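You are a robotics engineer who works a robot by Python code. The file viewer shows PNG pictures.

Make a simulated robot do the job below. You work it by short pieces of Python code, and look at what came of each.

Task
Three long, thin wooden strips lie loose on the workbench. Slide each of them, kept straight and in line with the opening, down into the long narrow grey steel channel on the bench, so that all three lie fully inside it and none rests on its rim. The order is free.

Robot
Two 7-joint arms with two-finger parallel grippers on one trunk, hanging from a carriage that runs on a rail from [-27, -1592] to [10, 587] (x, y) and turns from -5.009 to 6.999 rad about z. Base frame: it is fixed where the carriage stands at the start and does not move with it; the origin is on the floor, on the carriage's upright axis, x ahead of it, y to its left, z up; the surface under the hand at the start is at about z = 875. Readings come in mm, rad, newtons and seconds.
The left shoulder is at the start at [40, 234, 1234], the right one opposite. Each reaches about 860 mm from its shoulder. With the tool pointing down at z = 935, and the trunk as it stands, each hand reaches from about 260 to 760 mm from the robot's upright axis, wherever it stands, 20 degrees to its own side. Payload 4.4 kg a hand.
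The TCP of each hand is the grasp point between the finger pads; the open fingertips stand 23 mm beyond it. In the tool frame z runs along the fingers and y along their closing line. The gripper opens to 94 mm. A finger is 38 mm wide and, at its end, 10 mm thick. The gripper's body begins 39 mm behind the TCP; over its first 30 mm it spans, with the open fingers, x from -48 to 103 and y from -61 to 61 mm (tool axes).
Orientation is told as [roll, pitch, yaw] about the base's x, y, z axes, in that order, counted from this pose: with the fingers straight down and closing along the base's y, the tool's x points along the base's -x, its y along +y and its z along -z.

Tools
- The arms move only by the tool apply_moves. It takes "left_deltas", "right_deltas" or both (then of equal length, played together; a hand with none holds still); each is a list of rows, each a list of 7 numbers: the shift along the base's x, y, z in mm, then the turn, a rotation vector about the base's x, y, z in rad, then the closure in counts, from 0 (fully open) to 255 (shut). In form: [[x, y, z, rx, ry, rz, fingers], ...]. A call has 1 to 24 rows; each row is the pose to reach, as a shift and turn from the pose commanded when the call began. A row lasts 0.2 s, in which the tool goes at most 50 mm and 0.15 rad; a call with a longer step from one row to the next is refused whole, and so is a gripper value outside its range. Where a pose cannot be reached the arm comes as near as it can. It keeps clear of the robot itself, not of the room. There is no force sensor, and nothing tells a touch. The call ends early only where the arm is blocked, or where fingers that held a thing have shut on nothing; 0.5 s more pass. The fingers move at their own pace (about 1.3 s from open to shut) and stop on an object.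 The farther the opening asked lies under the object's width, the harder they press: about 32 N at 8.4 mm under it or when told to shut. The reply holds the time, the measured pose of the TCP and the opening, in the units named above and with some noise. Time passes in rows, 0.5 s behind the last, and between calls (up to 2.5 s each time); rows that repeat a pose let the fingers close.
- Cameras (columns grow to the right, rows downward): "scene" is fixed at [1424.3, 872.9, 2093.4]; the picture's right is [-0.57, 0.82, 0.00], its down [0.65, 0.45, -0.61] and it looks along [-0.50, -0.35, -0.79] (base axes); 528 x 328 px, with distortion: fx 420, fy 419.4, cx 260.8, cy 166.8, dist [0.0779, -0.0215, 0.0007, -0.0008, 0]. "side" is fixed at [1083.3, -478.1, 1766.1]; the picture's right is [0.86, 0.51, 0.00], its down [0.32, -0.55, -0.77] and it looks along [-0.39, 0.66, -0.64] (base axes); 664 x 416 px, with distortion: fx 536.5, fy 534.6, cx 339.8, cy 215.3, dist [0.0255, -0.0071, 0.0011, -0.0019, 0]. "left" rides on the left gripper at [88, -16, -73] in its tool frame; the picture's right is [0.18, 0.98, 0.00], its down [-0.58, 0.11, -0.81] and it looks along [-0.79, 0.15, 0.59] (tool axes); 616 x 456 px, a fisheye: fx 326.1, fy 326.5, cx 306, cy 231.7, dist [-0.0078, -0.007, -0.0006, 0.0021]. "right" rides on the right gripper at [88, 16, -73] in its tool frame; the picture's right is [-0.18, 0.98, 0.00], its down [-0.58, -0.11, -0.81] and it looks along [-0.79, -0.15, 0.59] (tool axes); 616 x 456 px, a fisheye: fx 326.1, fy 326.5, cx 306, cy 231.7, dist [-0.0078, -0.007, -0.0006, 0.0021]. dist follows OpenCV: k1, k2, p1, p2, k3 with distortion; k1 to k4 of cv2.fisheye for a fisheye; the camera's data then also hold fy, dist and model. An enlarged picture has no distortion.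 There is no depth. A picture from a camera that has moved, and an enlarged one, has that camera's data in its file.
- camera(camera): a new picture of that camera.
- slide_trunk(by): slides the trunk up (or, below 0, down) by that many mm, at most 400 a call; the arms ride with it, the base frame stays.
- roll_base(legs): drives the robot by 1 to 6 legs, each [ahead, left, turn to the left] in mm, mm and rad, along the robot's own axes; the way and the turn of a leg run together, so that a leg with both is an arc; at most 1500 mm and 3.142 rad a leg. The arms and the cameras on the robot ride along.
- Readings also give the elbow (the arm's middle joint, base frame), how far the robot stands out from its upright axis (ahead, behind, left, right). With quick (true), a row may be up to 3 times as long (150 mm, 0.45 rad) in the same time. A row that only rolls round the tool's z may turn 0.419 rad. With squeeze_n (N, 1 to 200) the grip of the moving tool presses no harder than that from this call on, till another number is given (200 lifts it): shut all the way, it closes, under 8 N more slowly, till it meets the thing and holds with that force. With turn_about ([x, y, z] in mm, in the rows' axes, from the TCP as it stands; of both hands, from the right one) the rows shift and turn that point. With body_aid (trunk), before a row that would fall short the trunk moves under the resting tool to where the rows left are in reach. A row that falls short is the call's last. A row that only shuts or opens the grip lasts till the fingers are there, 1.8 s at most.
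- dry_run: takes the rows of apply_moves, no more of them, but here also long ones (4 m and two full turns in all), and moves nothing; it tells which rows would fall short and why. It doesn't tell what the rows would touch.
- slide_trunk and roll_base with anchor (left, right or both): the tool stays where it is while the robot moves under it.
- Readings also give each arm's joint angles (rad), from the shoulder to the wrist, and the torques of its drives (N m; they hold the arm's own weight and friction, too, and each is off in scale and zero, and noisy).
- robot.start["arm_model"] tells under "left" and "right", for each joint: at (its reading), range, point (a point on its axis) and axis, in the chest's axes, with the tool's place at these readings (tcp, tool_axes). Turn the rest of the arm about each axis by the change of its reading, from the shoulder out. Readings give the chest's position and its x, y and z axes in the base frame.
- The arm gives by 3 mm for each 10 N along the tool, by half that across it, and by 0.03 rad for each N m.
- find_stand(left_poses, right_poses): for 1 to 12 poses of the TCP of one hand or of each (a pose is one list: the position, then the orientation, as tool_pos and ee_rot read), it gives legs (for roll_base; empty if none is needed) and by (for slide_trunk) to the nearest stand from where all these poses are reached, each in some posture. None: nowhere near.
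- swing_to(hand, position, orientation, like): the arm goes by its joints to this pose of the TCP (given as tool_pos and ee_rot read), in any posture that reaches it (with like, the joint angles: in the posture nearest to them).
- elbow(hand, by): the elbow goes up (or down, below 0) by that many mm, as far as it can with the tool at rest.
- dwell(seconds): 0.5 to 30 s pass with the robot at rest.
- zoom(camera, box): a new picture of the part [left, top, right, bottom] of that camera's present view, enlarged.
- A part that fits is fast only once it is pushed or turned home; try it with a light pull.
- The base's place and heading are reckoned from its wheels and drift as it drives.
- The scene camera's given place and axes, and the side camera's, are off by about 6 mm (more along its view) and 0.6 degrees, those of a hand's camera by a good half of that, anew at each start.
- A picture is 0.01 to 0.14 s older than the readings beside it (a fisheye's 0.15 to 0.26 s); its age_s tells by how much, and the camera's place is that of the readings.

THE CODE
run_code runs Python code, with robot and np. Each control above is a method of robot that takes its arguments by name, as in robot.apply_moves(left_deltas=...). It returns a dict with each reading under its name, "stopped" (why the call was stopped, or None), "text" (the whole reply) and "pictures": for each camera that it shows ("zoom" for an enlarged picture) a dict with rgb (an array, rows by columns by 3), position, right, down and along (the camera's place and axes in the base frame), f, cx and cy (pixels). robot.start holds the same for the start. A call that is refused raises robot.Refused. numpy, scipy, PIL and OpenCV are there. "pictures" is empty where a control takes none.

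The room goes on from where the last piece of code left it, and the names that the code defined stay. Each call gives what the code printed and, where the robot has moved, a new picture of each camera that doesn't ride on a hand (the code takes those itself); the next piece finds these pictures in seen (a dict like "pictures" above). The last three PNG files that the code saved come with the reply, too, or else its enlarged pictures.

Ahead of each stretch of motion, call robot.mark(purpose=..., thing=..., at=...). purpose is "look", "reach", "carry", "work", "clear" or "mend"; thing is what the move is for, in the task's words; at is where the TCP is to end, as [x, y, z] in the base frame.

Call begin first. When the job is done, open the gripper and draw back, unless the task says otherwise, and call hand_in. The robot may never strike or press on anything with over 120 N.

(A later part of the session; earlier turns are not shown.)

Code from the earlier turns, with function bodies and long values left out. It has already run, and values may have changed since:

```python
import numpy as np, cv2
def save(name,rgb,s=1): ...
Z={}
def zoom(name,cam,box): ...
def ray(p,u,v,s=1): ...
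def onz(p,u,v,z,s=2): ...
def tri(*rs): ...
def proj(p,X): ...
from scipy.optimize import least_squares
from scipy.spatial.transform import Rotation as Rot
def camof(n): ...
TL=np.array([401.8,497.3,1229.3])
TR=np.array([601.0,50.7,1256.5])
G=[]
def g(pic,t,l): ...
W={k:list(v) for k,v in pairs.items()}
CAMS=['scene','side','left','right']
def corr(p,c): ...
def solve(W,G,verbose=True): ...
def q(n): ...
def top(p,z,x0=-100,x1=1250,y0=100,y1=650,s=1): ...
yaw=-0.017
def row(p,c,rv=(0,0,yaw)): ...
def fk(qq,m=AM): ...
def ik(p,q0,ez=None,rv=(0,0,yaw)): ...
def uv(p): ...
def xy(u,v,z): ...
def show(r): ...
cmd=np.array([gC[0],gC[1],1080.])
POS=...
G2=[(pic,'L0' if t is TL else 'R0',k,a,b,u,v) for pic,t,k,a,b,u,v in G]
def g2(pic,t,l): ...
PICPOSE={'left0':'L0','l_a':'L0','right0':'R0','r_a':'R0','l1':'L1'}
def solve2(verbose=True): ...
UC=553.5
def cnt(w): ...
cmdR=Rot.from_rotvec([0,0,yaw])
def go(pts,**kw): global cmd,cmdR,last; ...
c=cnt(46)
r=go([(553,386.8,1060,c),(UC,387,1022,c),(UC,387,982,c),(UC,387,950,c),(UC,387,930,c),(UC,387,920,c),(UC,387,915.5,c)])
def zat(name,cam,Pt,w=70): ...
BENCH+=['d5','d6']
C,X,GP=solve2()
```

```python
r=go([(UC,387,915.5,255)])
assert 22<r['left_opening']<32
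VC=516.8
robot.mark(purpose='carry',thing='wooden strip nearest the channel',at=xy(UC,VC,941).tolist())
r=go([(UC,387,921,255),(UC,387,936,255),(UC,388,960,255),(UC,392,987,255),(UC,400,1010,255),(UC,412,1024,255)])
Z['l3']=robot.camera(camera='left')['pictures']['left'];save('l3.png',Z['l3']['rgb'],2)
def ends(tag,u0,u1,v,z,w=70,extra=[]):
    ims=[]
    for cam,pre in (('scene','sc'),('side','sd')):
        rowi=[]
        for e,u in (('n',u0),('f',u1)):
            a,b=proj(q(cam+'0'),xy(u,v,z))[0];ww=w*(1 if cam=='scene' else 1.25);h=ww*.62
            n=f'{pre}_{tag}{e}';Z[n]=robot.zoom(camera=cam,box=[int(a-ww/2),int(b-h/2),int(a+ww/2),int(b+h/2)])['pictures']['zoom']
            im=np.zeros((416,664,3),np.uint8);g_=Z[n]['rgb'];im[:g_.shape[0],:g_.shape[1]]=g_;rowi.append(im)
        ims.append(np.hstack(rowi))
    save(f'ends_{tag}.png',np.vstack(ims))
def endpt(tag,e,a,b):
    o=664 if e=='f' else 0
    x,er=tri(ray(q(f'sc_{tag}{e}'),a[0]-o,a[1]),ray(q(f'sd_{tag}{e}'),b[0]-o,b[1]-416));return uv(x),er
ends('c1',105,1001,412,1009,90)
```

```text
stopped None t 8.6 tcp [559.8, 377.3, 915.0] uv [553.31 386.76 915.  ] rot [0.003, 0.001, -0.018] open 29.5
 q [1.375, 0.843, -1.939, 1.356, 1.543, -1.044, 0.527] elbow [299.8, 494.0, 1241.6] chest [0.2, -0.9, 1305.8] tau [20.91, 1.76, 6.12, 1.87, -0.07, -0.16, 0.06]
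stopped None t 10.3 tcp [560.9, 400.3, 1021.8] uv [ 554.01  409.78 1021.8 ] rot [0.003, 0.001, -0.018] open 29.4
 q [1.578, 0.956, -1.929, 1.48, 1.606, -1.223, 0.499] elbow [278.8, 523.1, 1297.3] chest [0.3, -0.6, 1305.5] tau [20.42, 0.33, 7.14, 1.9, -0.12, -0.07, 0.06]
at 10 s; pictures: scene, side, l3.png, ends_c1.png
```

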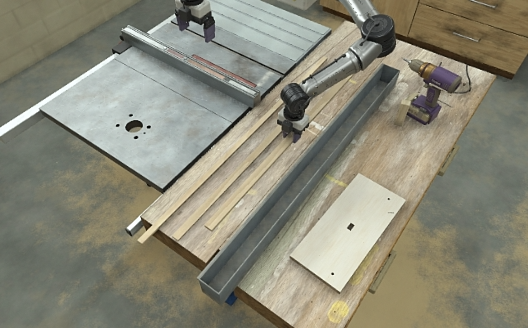

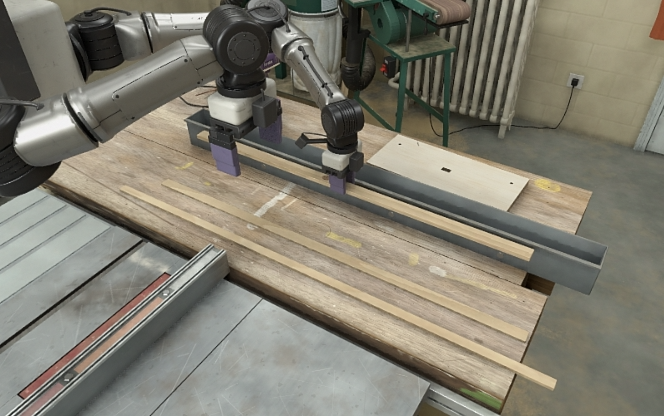

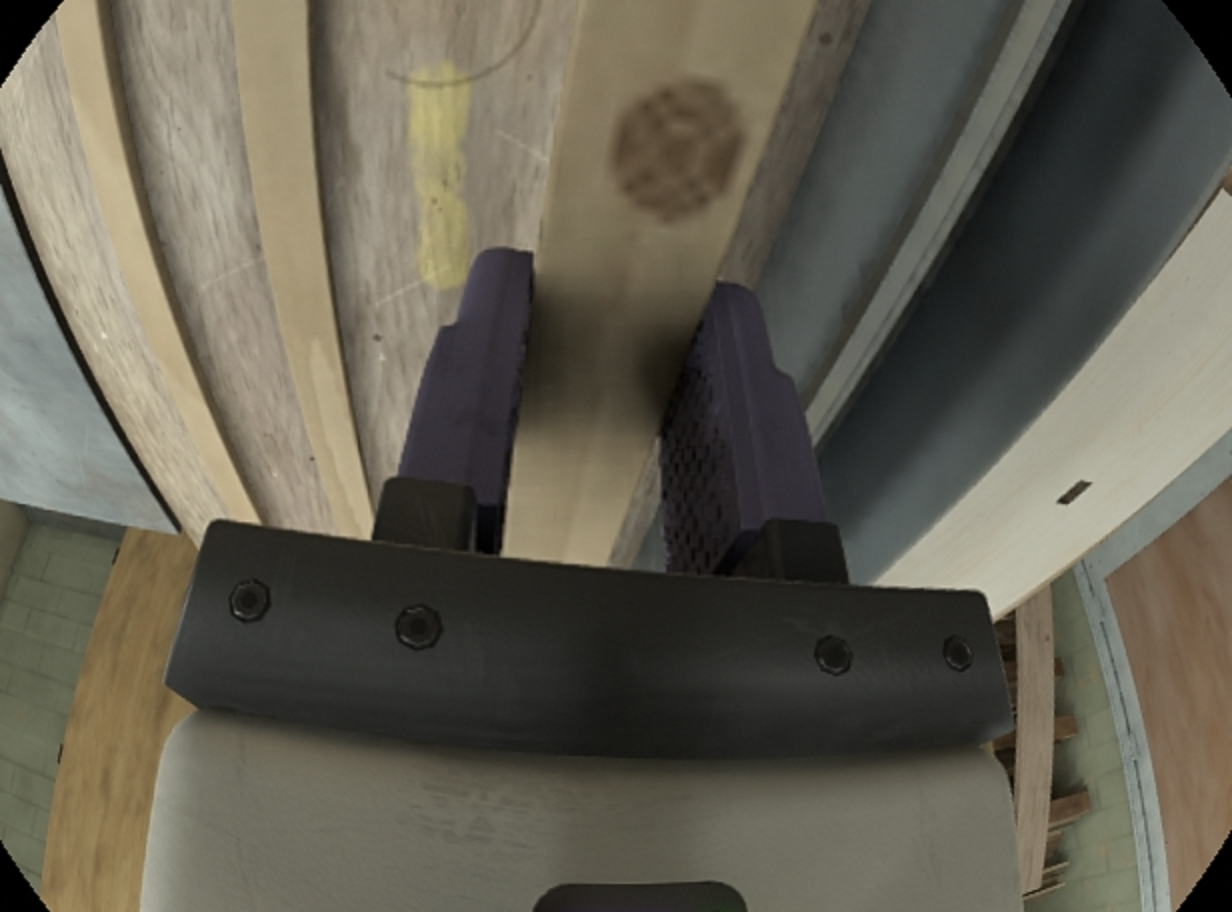

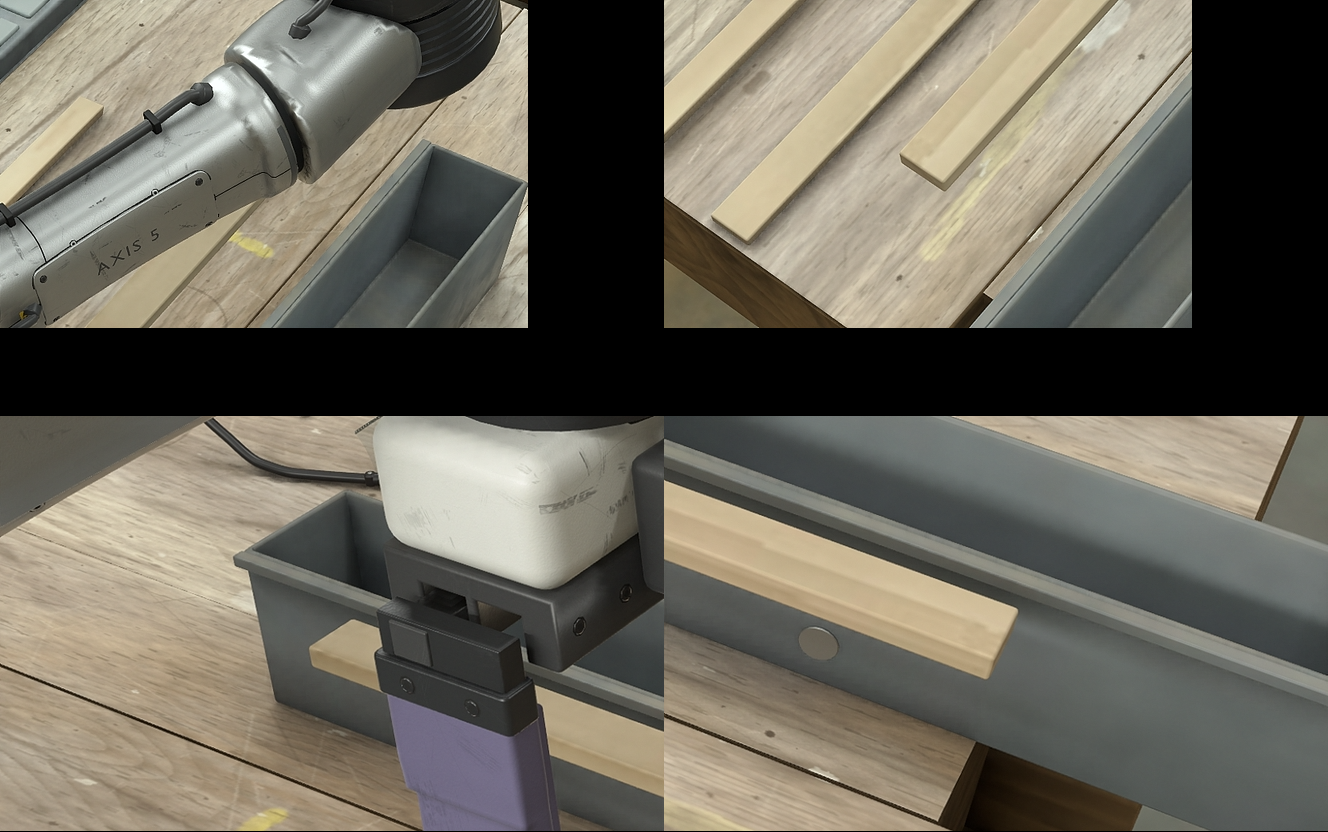

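```python
e1=endpt('c1','f',(900,155),(994,661));e2=endpt('c1','f',(946,183),(1019,608));print(e1,e2)
print('near',uv(onz(q('sd_c1n'),309,645-416,2*1009.3-e1[0][2],1)))
show(robot.camera(camera='left'))
if abs(e1[0][2]-1009)<8:
    r=go([(UC,432,1028,255),(UC,462,1029,255),(UC,490,1027,255),(UC,509,1021,255),(UC,VC,1013,255)])
    Z['l4']=robot.camera(camera='left')['pictures']['left'];save('l4.png',Z['l4']['rgb'],2)
    ends('c2',105,1001,VC,998,90)
```

```text
(array([1004.04,  395.6 , 1006.84]), [0.0, 0.0]) (array([1003.43,  425.26, 1007.74]), [0.4, 0.4])
near [ 109.89  391.84 1011.76]
Traceback (most recent call last):
  File "code21", line 4, in <module>
    show(robot.camera(camera='left'))
    ~~~~^^^^^^^^^^^^^^^^^^^^^^^^^^^^^
  File "code15", line 5, in show
    print('stopped',r['stopped'],'t',r['time_s'],'tcp',r['left_tool_pos'],'uv',uv(r['left_tool_pos']),'rot',r['left_ee_rot'],'open',r['left_opening'])
                                     ~^^^^^^^^^^
KeyError: 'time_s'
at 10 s; pictures: none, as the robot has not moved
```

```python
r=go([(UC,432,1028,255),(UC,462,1029,255),(UC,490,1027,255),(UC,507,1022,255),(UC,515,1016,255),(UC,VC,1012,255)])
Z['l4']=robot.camera(camera='left')['pictures']['left'];save('l4.png',Z['l4']['rgb'],2)
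ends('c2',105,1001,VC,997,90)
```

```text
stopped None t 12.0 tcp [562.8, 505.2, 1011.2] uv [ 554.13  514.69 1011.2 ] rot [0.003, 0.001, -0.018] open 29.4
 q [1.529, 1.028, -1.913, 1.257, 1.669, -1.208, 0.195] elbow [259.6, 542.1, 1284.6] chest [-1.4, -0.6, 1307.2] tau [20.48, 0.07, 7.03, 0.89, -0.03, -0.25, -0.05]
at 12 s; pictures: scene, side, l4.png, ends_c2.png
```

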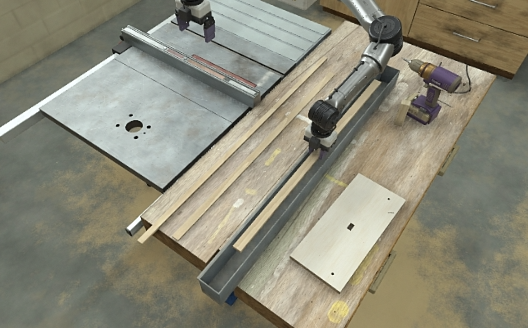

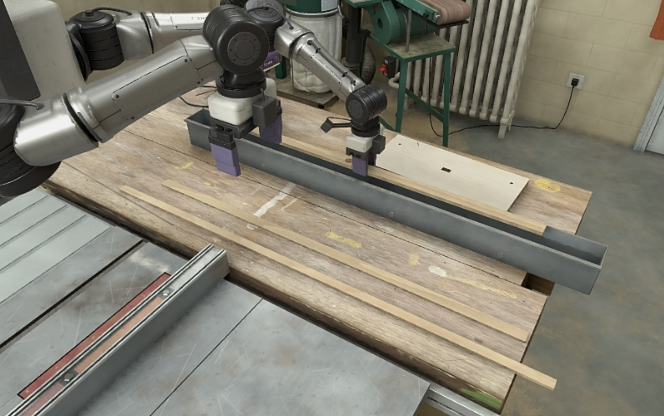

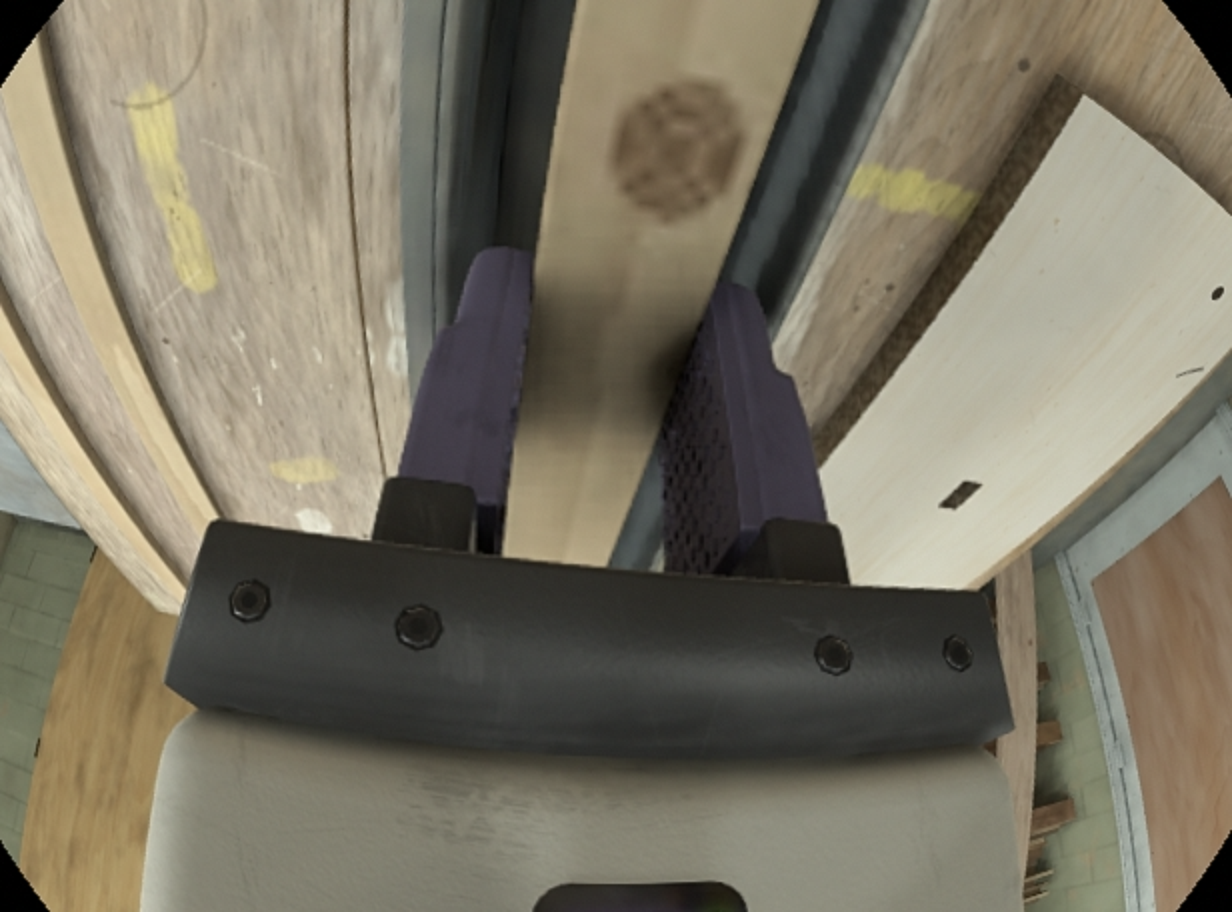

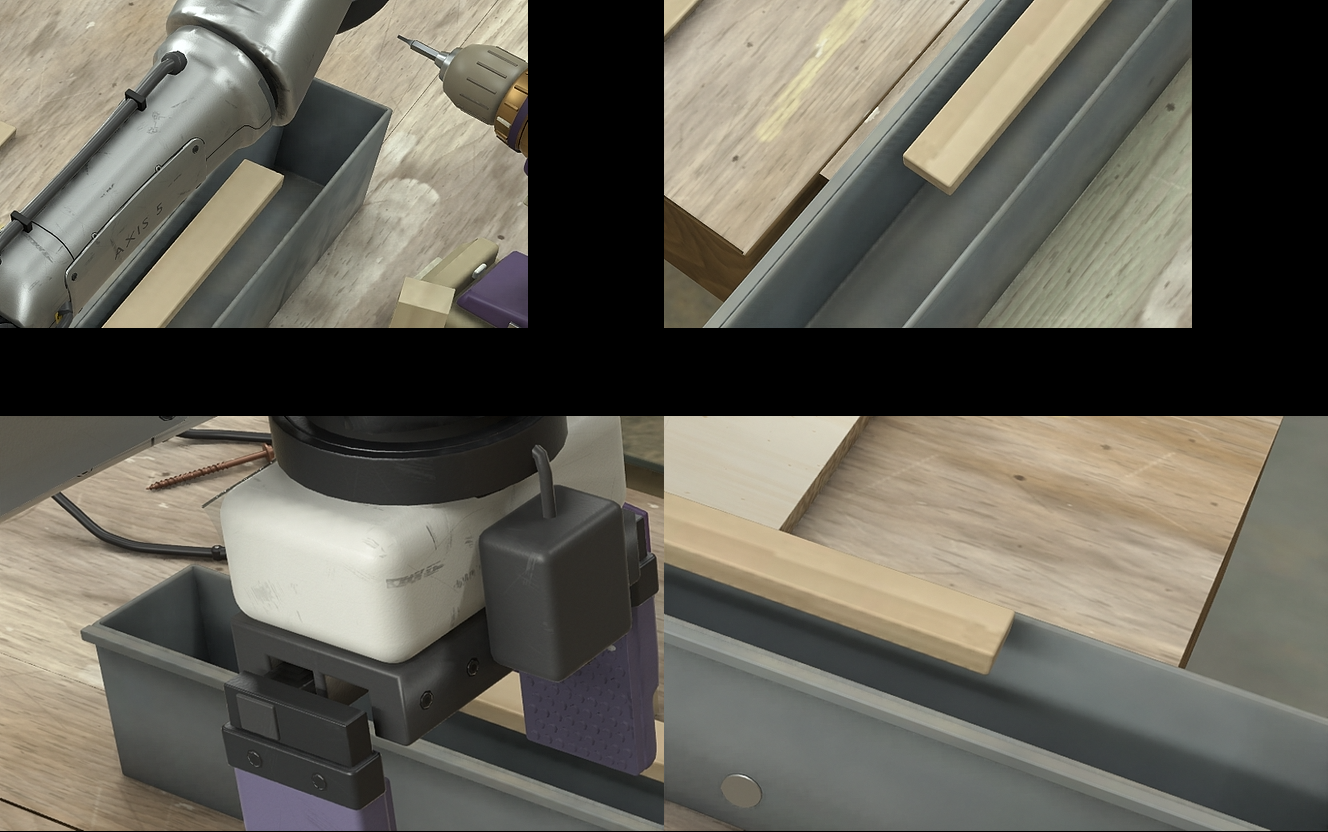

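```python
print(endpt('c2','f',(903,155),(994,657)),endpt('c2','f',(950,187),(1016,612)))
print('near',uv(onz(q('sc_c2n'),247,159,998.5,1)),uv(onz(q('sc_c2n'),284,175,998.5,1)))
p=q('l4');print(Z['l4']['position'],uv(p['position']))
print('strip',[uv(onz(p,u,v,997.3)) for u,v in [(578,0),(820,0),(503,550),(608,562)]])
print('lip outer',[uv(onz(p,u,v,977.5)) for u,v in [(404,0),(401,200)]],'seam',[uv(onz(p,u,v,977.5)) for u,v in [(444,0),(435,200)]])
print('+y outer',[uv(onz(p,u,v,977)) for u,v in [(929,0),(843,200),(775,340)]])
def topuv(p,z,u0,u1,v0,v1,s=8):
    us,vs=np.meshgrid(np.arange(u0,u1,1/s),np.arange(v0,v1,1/s),indexing='ij')
    Pn=xy(us.ravel(),vs.ravel(),np.full(us.size,float(z))).T
    m=proj(p,Pn).astype(np.float32)
    return cv2.remap(p['rgb'],m[:,0].reshape(us.shape),m[:,1].reshape(us.shape),cv2.INTER_CUBIC)
save('top.png',topuv(p,977.5,490,570,460,570,10))
```

```text
(array([1003.08,  501.41,  995.51]), [0.3, 0.3]) (array([1003.09,  530.79,  995.47]), [0.3, 0.3])
near [107.69 502.5  998.5 ] [107.87 529.87 998.5 ]
[ 474.5  492.9 1084.3] [ 466.91  503.   1082.64]
strip [array([486.97, 501.91, 997.3 ]), array([479.26, 531.48, 997.3 ]), array([627.28, 501.84, 997.3 ]), array([628.12, 531.52, 997.3 ])]
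lip outer [array([494.16, 474.35, 977.5 ]), array([533.7 , 474.53, 977.5 ])] seam [array([493.88, 480.87, 977.5 ]), array([533.08, 481.18, 977.5 ])]
+y outer [array([475.03, 555.75, 977.  ]), array([517.94, 556.21, 977.  ]), array([556.07, 556.1 , 977.  ])]
at 12 s; pictures: top.png
```

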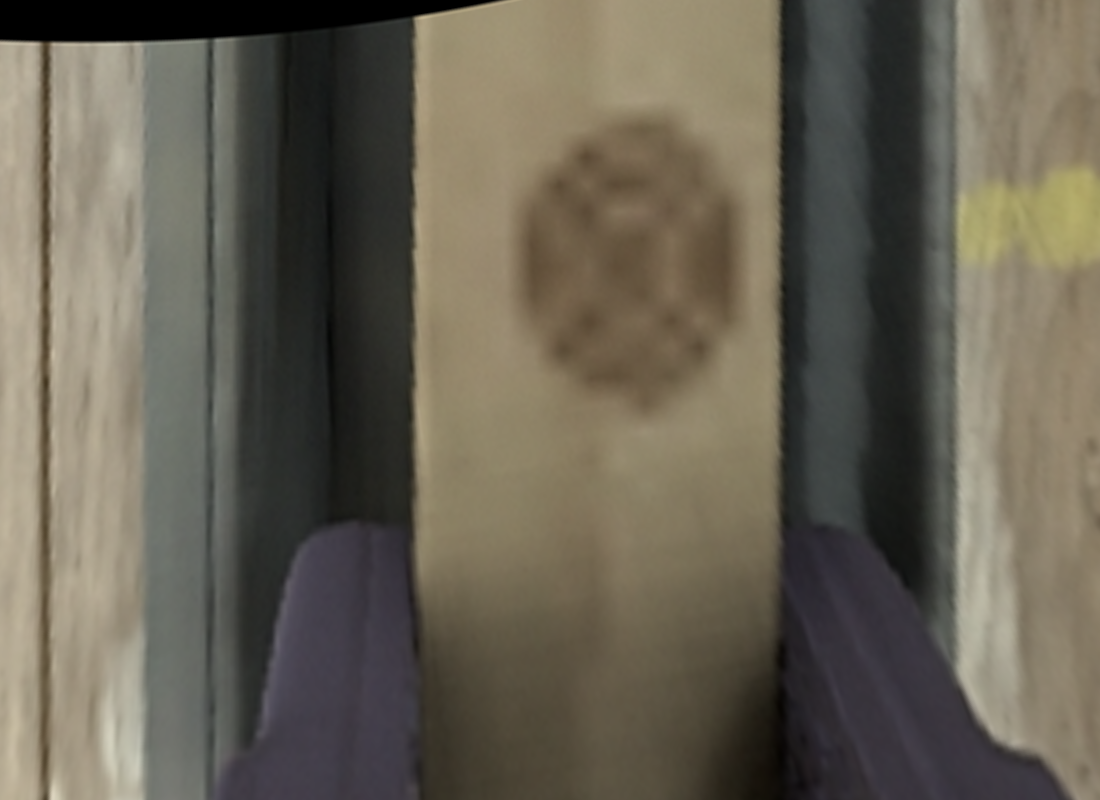

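```python
VC=518.0
r=go([(UC,VC,1003,255),(UC,VC,987,255),(UC,VC,970,255),(UC,VC,956,255),(UC,VC,947,255),(UC,VC,942.5,255)])
Z['l5']=robot.camera(camera='left')['pictures']['left'];save('l5.png',Z['l5']['rgb'],2)
zat('sd_g2','side',cmd+[0,0,40]);zat('sc_g2','scene',cmd+[0,0,30])
```

```text
stopped None t 13.6 tcp [562.8, 508.4, 941.4] uv [554.08 517.89 941.4 ] rot [0.003, 0.001, -0.018] open 29.4
 q [1.379, 0.965, -1.892, 1.138, 1.674, -1.093, 0.15] elbow [274.7, 523.7, 1252.3] chest [-1.4, -0.6, 1307.2] tau [21.02, 2.97, 6.2, 1.45, -0.11, -0.19, 0.1]
at 14 s; pictures: scene, side, l5.png, sd_g2.png, sc_g2.png
```

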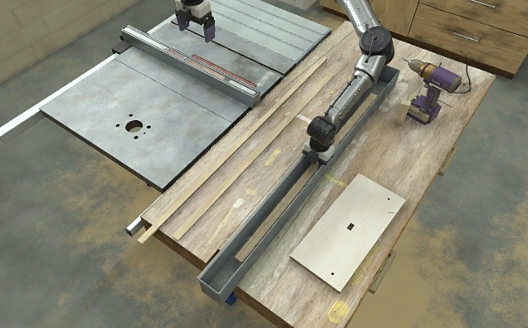

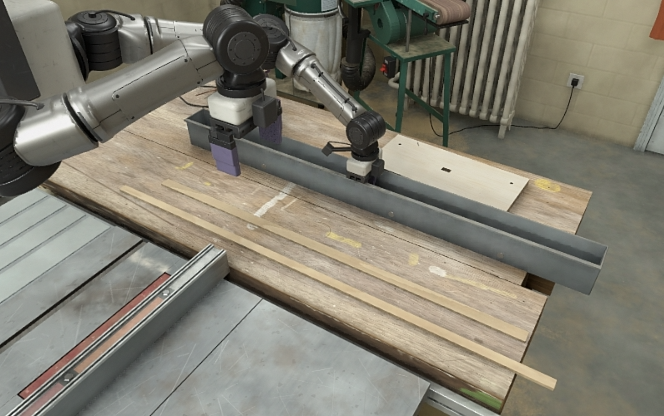

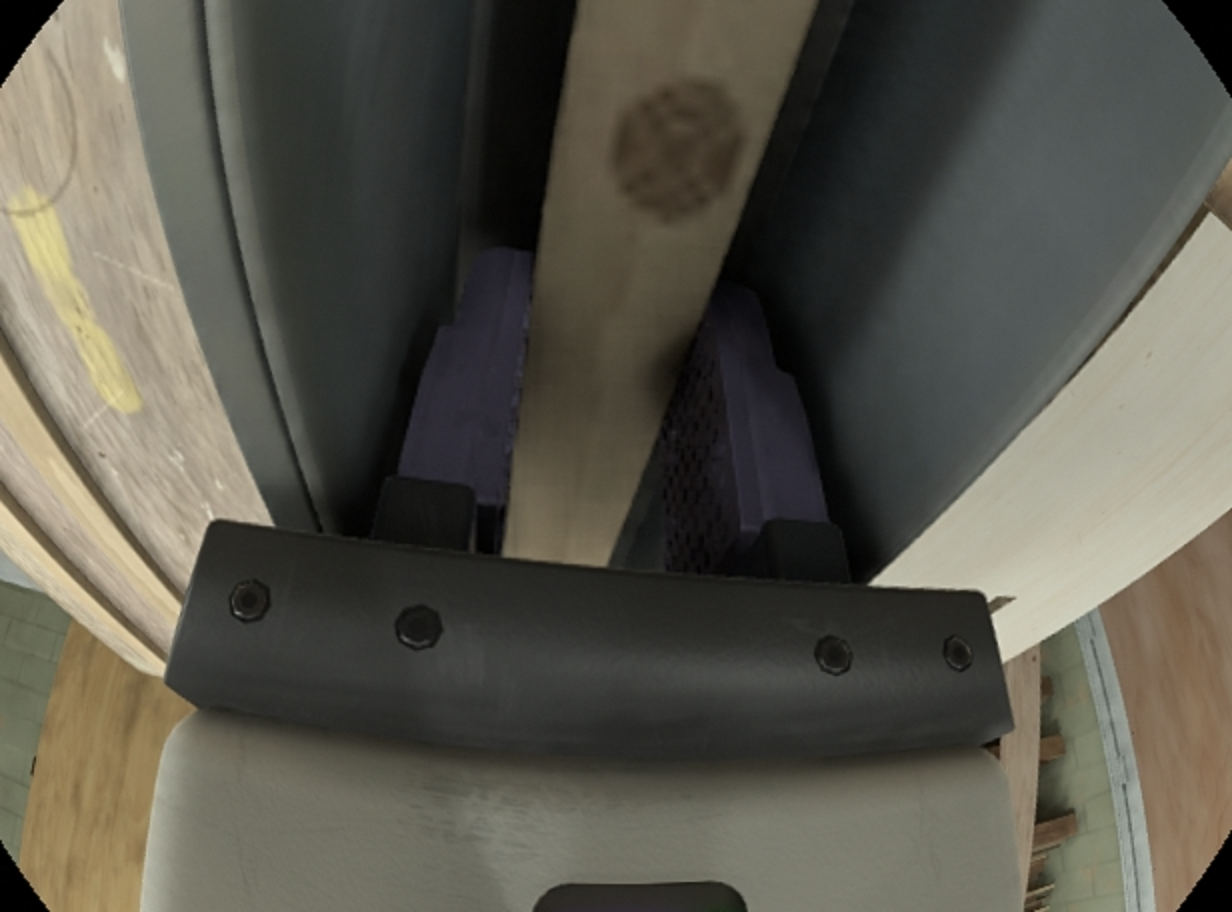

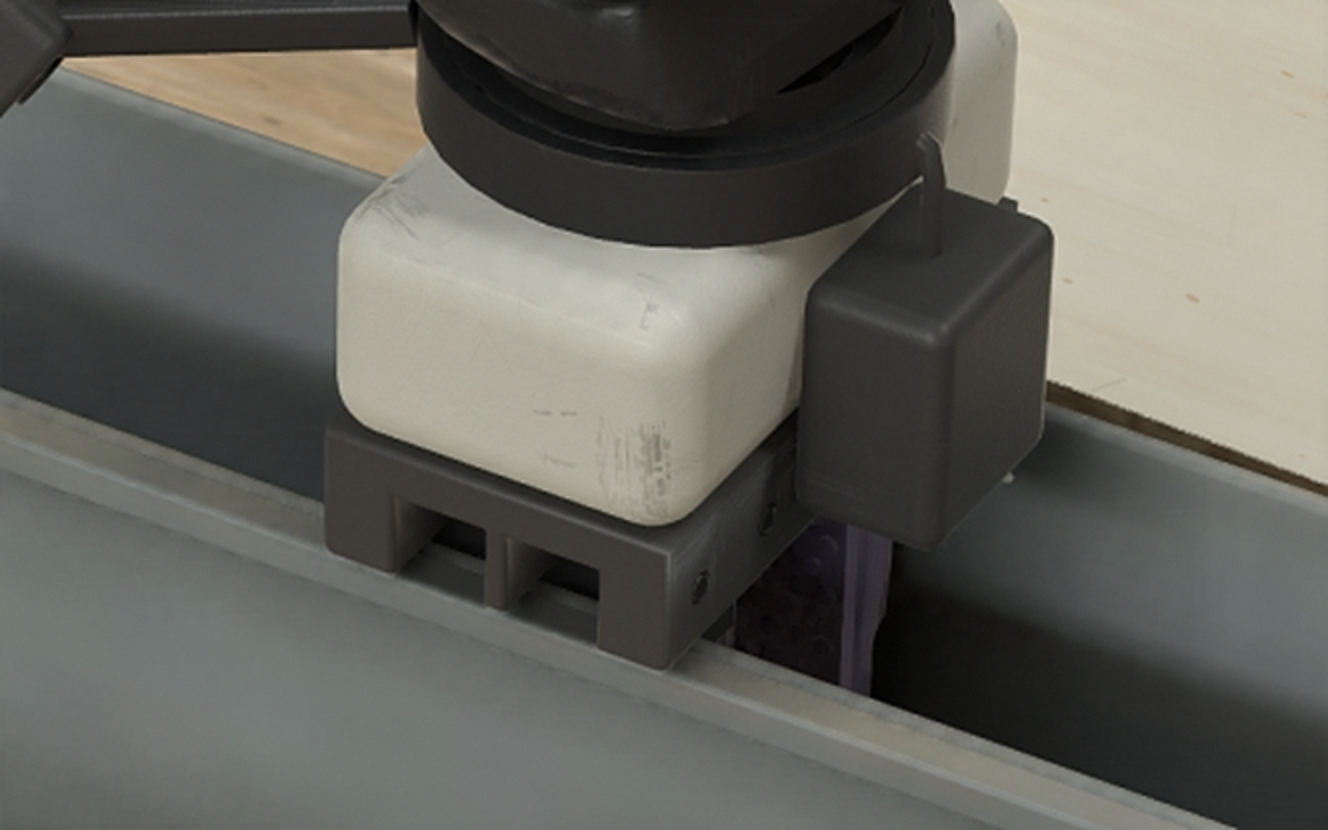

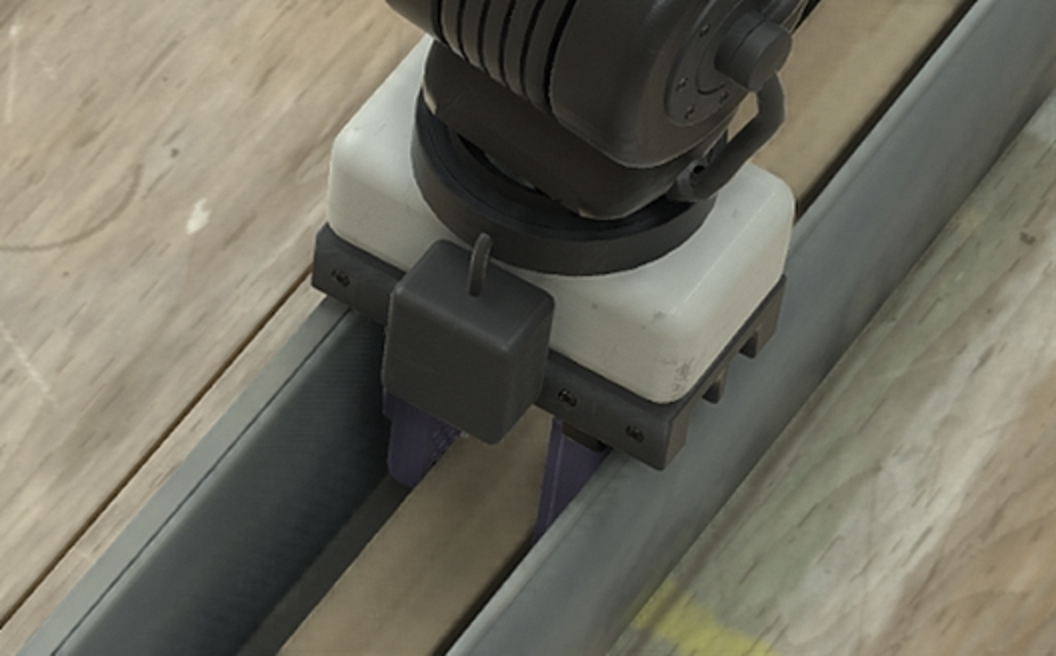

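```python
p=q('l5');print(uv(p['position']),Z['l5']['position'])
print('strip',[uv(onz(p,u,v,927.5)) for u,v in [(578,0),(820,0),(503,550),(608,562)]])
a=[uv(onz(p,u,v,977.5)) for u,v in [(203,0),(254,300),(322,528)]];b=[uv(onz(p,u,v,977.5)) for u,v in [(1203,205),(1050,402),(869,582)]]
print(a,b);mid=(np.mean(a,0)[1]+np.mean(b,0)[1])/2;print(mid)
if abs(mid-VC)<2:
    robot.mark(purpose='clear',thing='wooden strip nearest the channel',at=xy(UC,VC,1020).tolist())
    r=go([(UC,VC,942.5,cnt(34))])
    Z['l6']=robot.camera(camera='left')['pictures']['left'];save('l6.png',np.clip(Z['l6']['rgb']*1.6,0,255),2)
```

```text
[ 467.81  502.82 1013.34] [ 475.4  492.7 1015. ]
strip [array([487.85, 501.68, 927.5 ]), array([480.1 , 531.41, 927.5 ]), array([628.53, 501.58, 927.5 ]), array([629.34, 531.34, 927.5 ])]
[array([476.41, 480.41, 977.5 ]), array([500.28, 480.62, 977.5 ]), array([535.05, 480.41, 977.5 ])] [array([473.16, 550.84, 977.5 ]), array([498.02, 550.83, 977.5 ]), array([535.6 , 550.38, 977.5 ])]
515.5805974373026
at 14 s; pictures: none, as the robot has not moved
```

```python
robot.mark(purpose='clear',thing='wooden strip nearest the channel',at=xy(UC,VC,1020).tolist())
r=go([(UC,VC,942.5,cnt(34))])
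Z['l6']=robot.camera(camera='left')['pictures']['left'];save('l6.png',np.clip(Z['l6']['rgb']*1.6,0,255),2)
```

```text
stopped None t 14.3 tcp [563.1, 508.3, 941.8] uv [554.38 517.8  941.8 ] rot [0.003, 0.002, -0.019] open 34.3
 q [1.379, 0.965, -1.892, 1.14, 1.672, -1.093, 0.15] elbow [273.3, 526.7, 1251.1] chest [-1.3, -0.5, 1307.2] tau [20.07, 3.21, 5.8, 1.29, -0.05, -0.19, 0.03]
at 14 s; pictures: scene, side, l6.png
```

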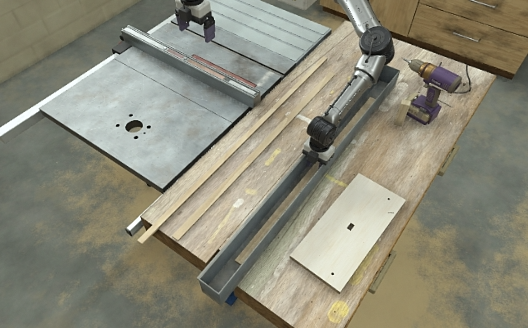

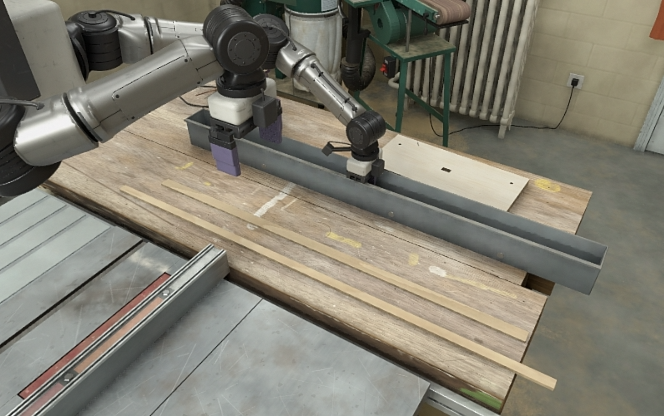

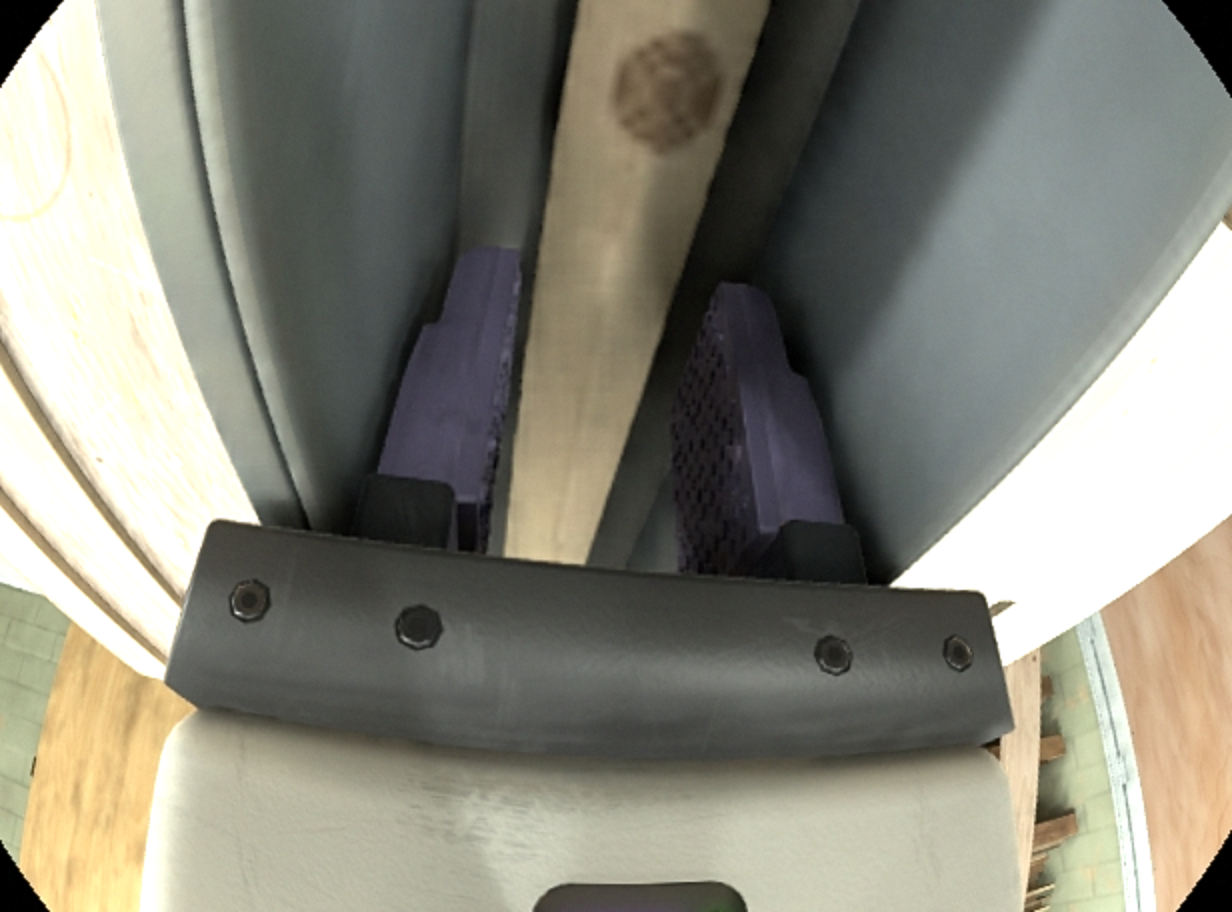

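```python
p=q('l6');print(uv(p['position']),[uv(onz(p,u,v,977.5)) for u,v in [(184,0),(307,526),(1222,222),(890,585)]])
print('B edges',[uv(onz(q('l1'),u,v,896.7)) for u,v in [(354,0),(421,0),(402,544),(433,546)]])
VB=297.4;c0=cnt(34);c=cnt(44)
robot.mark(purpose='clear',thing='wooden strip nearest the channel',at=xy(UC,VC,1016).tolist())
r=go([(UC,VC,952,c0),(UC,VC,975,c0),(UC,VC,1000,c0),(UC,VC,1016,c0)])
robot.mark(purpose='reach',thing='middle wooden strip',at=xy(UC,VB,914.7).tolist())
r=go([(UC,503,1024,c),(UC,468,1027,c),(UC,424,1024,c),(UC,380,1012,c),(UC,340,993,c),(UC,311,970,c),(UC,299,947,c),(UC,VB,930,c),(UC,VB,919,c),(UC,VB,914.7,c)])
zat('sd_g3','side',cmd+[0,0,10]);zat('sc_g3','scene',cmd+[0,0,10])
Z['l7']=robot.camera(camera='left')['pictures']['left'];save('l7.png',Z['l7']['rgb'],2)
```

```text
[ 468.01  502.72 1013.64] [array([476.52, 478.74, 977.5 ]), array([535.91, 478.13, 977.5 ]), array([473.6 , 554.85, 977.5 ]), array([537.07, 554.63, 977.5 ])]
B edges [array([532.02, 283.45, 896.7 ]), array([531.61, 310.7 , 896.7 ]), array([954.41, 284.11, 896.7 ]), array([951.09, 311.11, 896.7 ])]
stopped None t 15.6 tcp [561.8, 509.1, 1015.6] uv [ 553.06  518.58 1015.6 ] rot [0.004, 0.0, -0.018] open 34.3
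 q [1.543, 1.037, -1.911, 1.26, 1.669, -1.222, 0.19] elbow [253.0, 545.3, 1284.7] chest [-0.2, -0.5, 1304.1] tau [18.92, -0.15, 6.9, 1.06, 0.01, -0.22, 0.01]
stopped None t 17.9 tcp [557.1, 288.5, 915.6] uv [552.12 297.93 915.6 ] rot [0.004, 0.003, -0.019] open 44.2
 q [1.386, 0.723, -1.95, 1.438, 1.485, -1.063, 0.747] elbow [333.0, 459.9, 1239.6] chest [-0.6, 1.2, 1305.5] tau [21.73, 1.05, 6.5, 2.02, -0.11, -0.16, 0.11]
at 18 s; pictures: scene, side, sd_g3.png, sc_g3.png, l7.png
```

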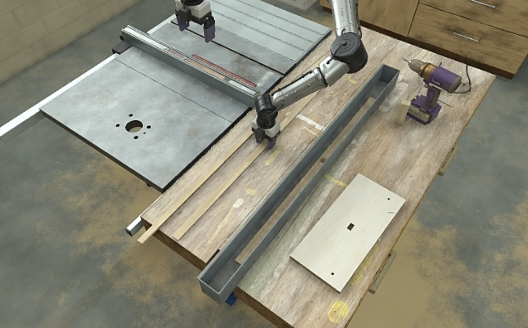

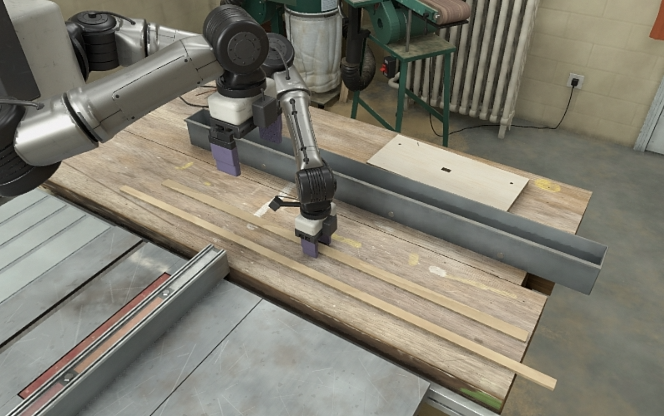

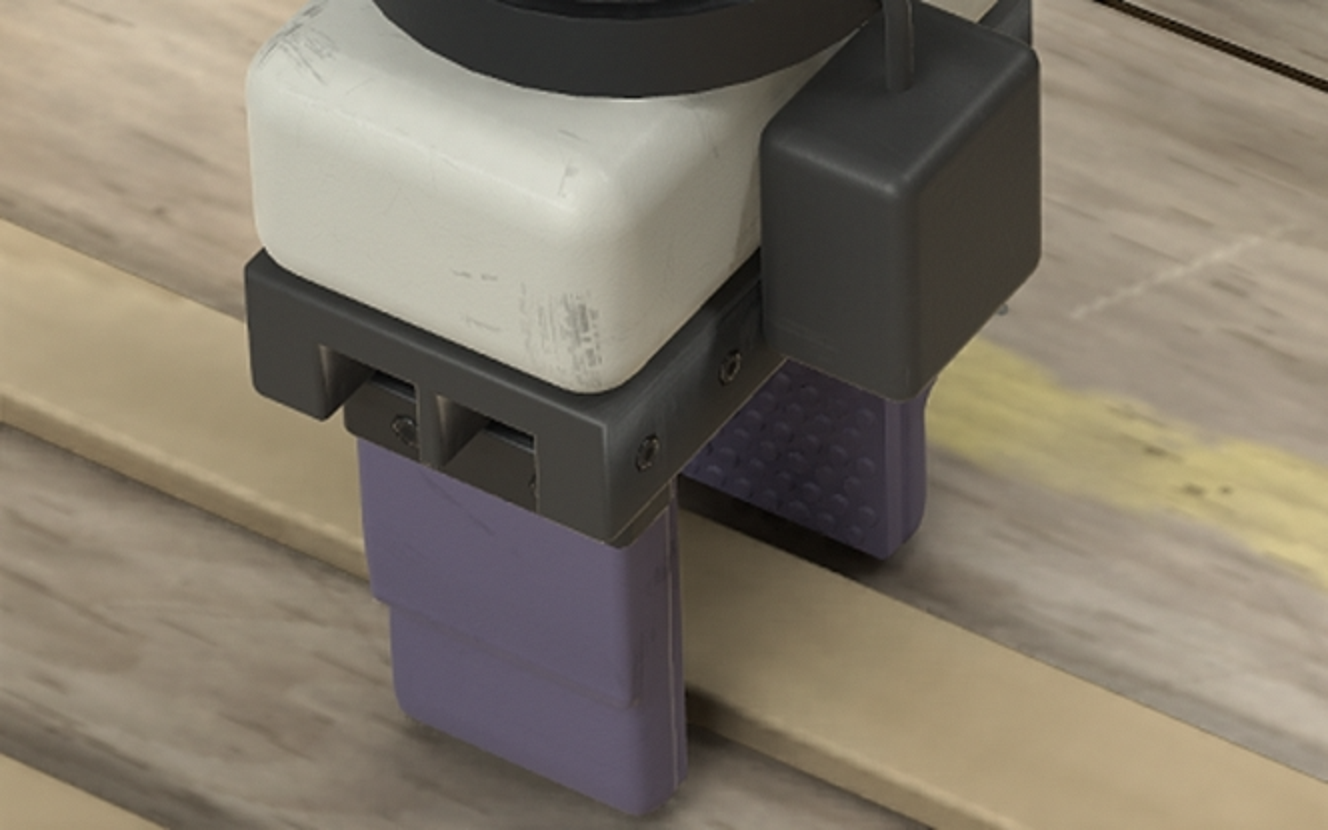

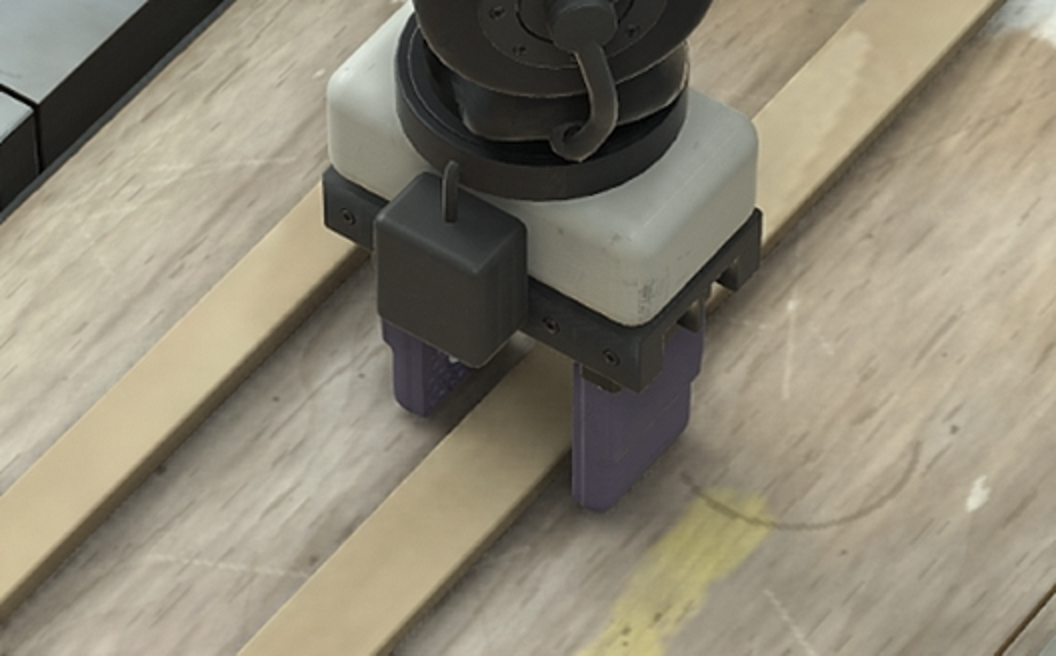

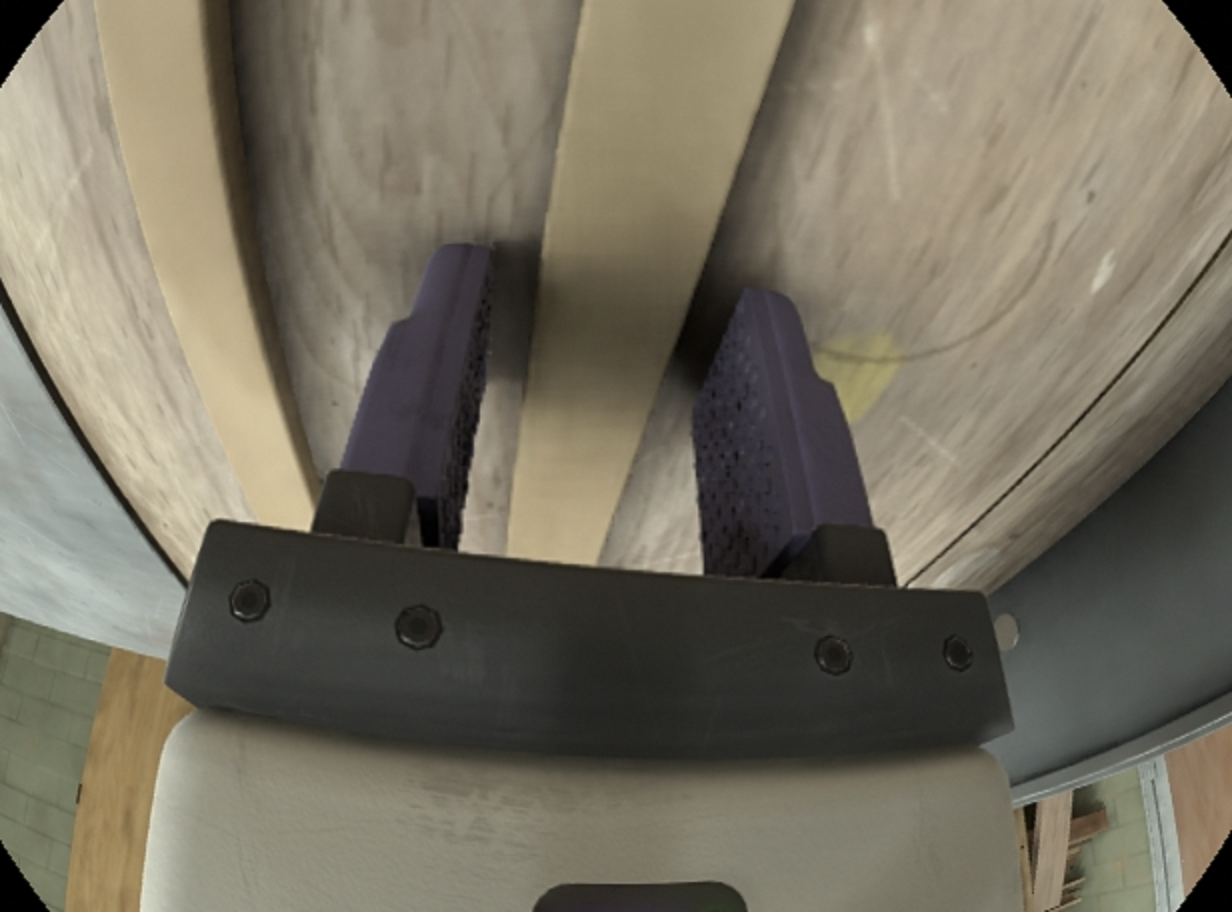

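```python
def tcp_from(obs,rot):
    sx,y1,y2,sz=GP[:4];R=Rot.from_euler('xyz',rot).as_matrix()
    def f(t): return np.concatenate([proj(q(n),t+R@[sx,b*(y1 if k==1 else y2),sz])[0]*2+.5-[u,v] for n,k,b,u,v in obs])
    s=least_squares(f,cmd);return uv(s.x),s.fun.std()
print(tcp_from([('sd_g3',1,-1,648,452),('sd_g3',2,-1,730,367),('sc_g3',1,-1,347,215),('sc_g3',2,1,549,324),('sc_g3',1,1,611,357)],last['left_ee_rot']))
print(tcp_from([('sd_g1',1,-1,677,430),('sd_g1',2,-1,751,352),('sc_g1',1,-1,349,221),('sc_g1',2,1,559,335),('sc_g1',1,1,622,368)],last['left_ee_rot']))
print(tcp_from([('sd_g2',1,-1,702,586),('sd_g2',2,-1,768,517),('sc_g2',1,-1,341,277),('sc_g2',2,1,567,398),('sc_g2',1,1,634,434)],last['left_ee_rot']))
p=q('l7');print(uv(p['position']),[uv(onz(p,u,v,896.7)) for u,v in [(584,0),(796,0),(507,550),(598,562)]])
print('A',[uv(onz(p,u,v,898.6)) for u,v in [(97,0),(207,0),(248,518),(308,510)]])
```

```text
(array([552.89, 296.52, 916.29]), np.float64(0.830052296095679))
(array([552.97, 386.5 , 916.12]), np.float64(0.561463113843595))
(array([553.3 , 517.34, 942.48]), np.float64(0.5324820521718716))
[467.55 283.08 985.74] [array([488.45, 282.68, 896.7 ]), array([481.64, 309.65, 896.7 ]), array([635.03, 282.84, 896.7 ]), array([636.77, 309.82, 896.7 ])]
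A [array([485.52, 208.38, 898.6 ]), array([488.72, 229.28, 898.6 ]), array([632.47, 203.87, 898.6 ]), array([622.58, 225.89, 898.6 ])]
at 18 s; pictures: none, as the robot has not moved
```

```python
r=go([(UC,VB,913.4,255),(UC,VB,913.4,255)])
print(r['left_opening'])
assert 22<r['left_opening']<30
robot.mark(purpose='carry',thing='middle wooden strip',at=xy(UC,VC,942.5).tolist())
r=go([(UC,VB,919,255),(UC,VB,934,255),(UC,301,958,255),(UC,314,984,255),(UC,336,1006,255),(UC,360,1019,255),(UC,378,1024,255)])
ends('b1',55,1052,378,1006,90)
Z['l8']=robot.camera(camera='left')['pictures']['left'];save('l8.png',Z['l8']['rgb'],1)
```

```text
stopped None t 19.0 tcp [558.0, 288.0, 914.1] uv [553.02 297.44 914.1 ] rot [0.005, 0.001, -0.018] open 27.8
 q [1.382, 0.723, -1.948, 1.438, 1.482, -1.059, 0.747] elbow [334.2, 460.5, 1236.5] chest [-0.6, 1.2, 1305.5] tau [21.53, 0.97, 6.24, 2.31, -0.11, -0.18, 0.05]
27.8
stopped None t 20.9 tcp [560.3, 367.7, 1024.2] uv [ 553.97  377.17 1024.2 ] rot [0.003, 0.001, -0.018] open 27.3
 q [1.583, 0.922, -1.929, 1.529, 1.592, -1.225, 0.583] elbow [290.9, 516.2, 1297.3] chest [0.5, 0.2, 1305.3] tau [21.32, -0.83, 7.1, 1.52, -0.13, -0.21, 0.1]
at 21 s; pictures: scene, side, ends_b1.png, l8.png
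```

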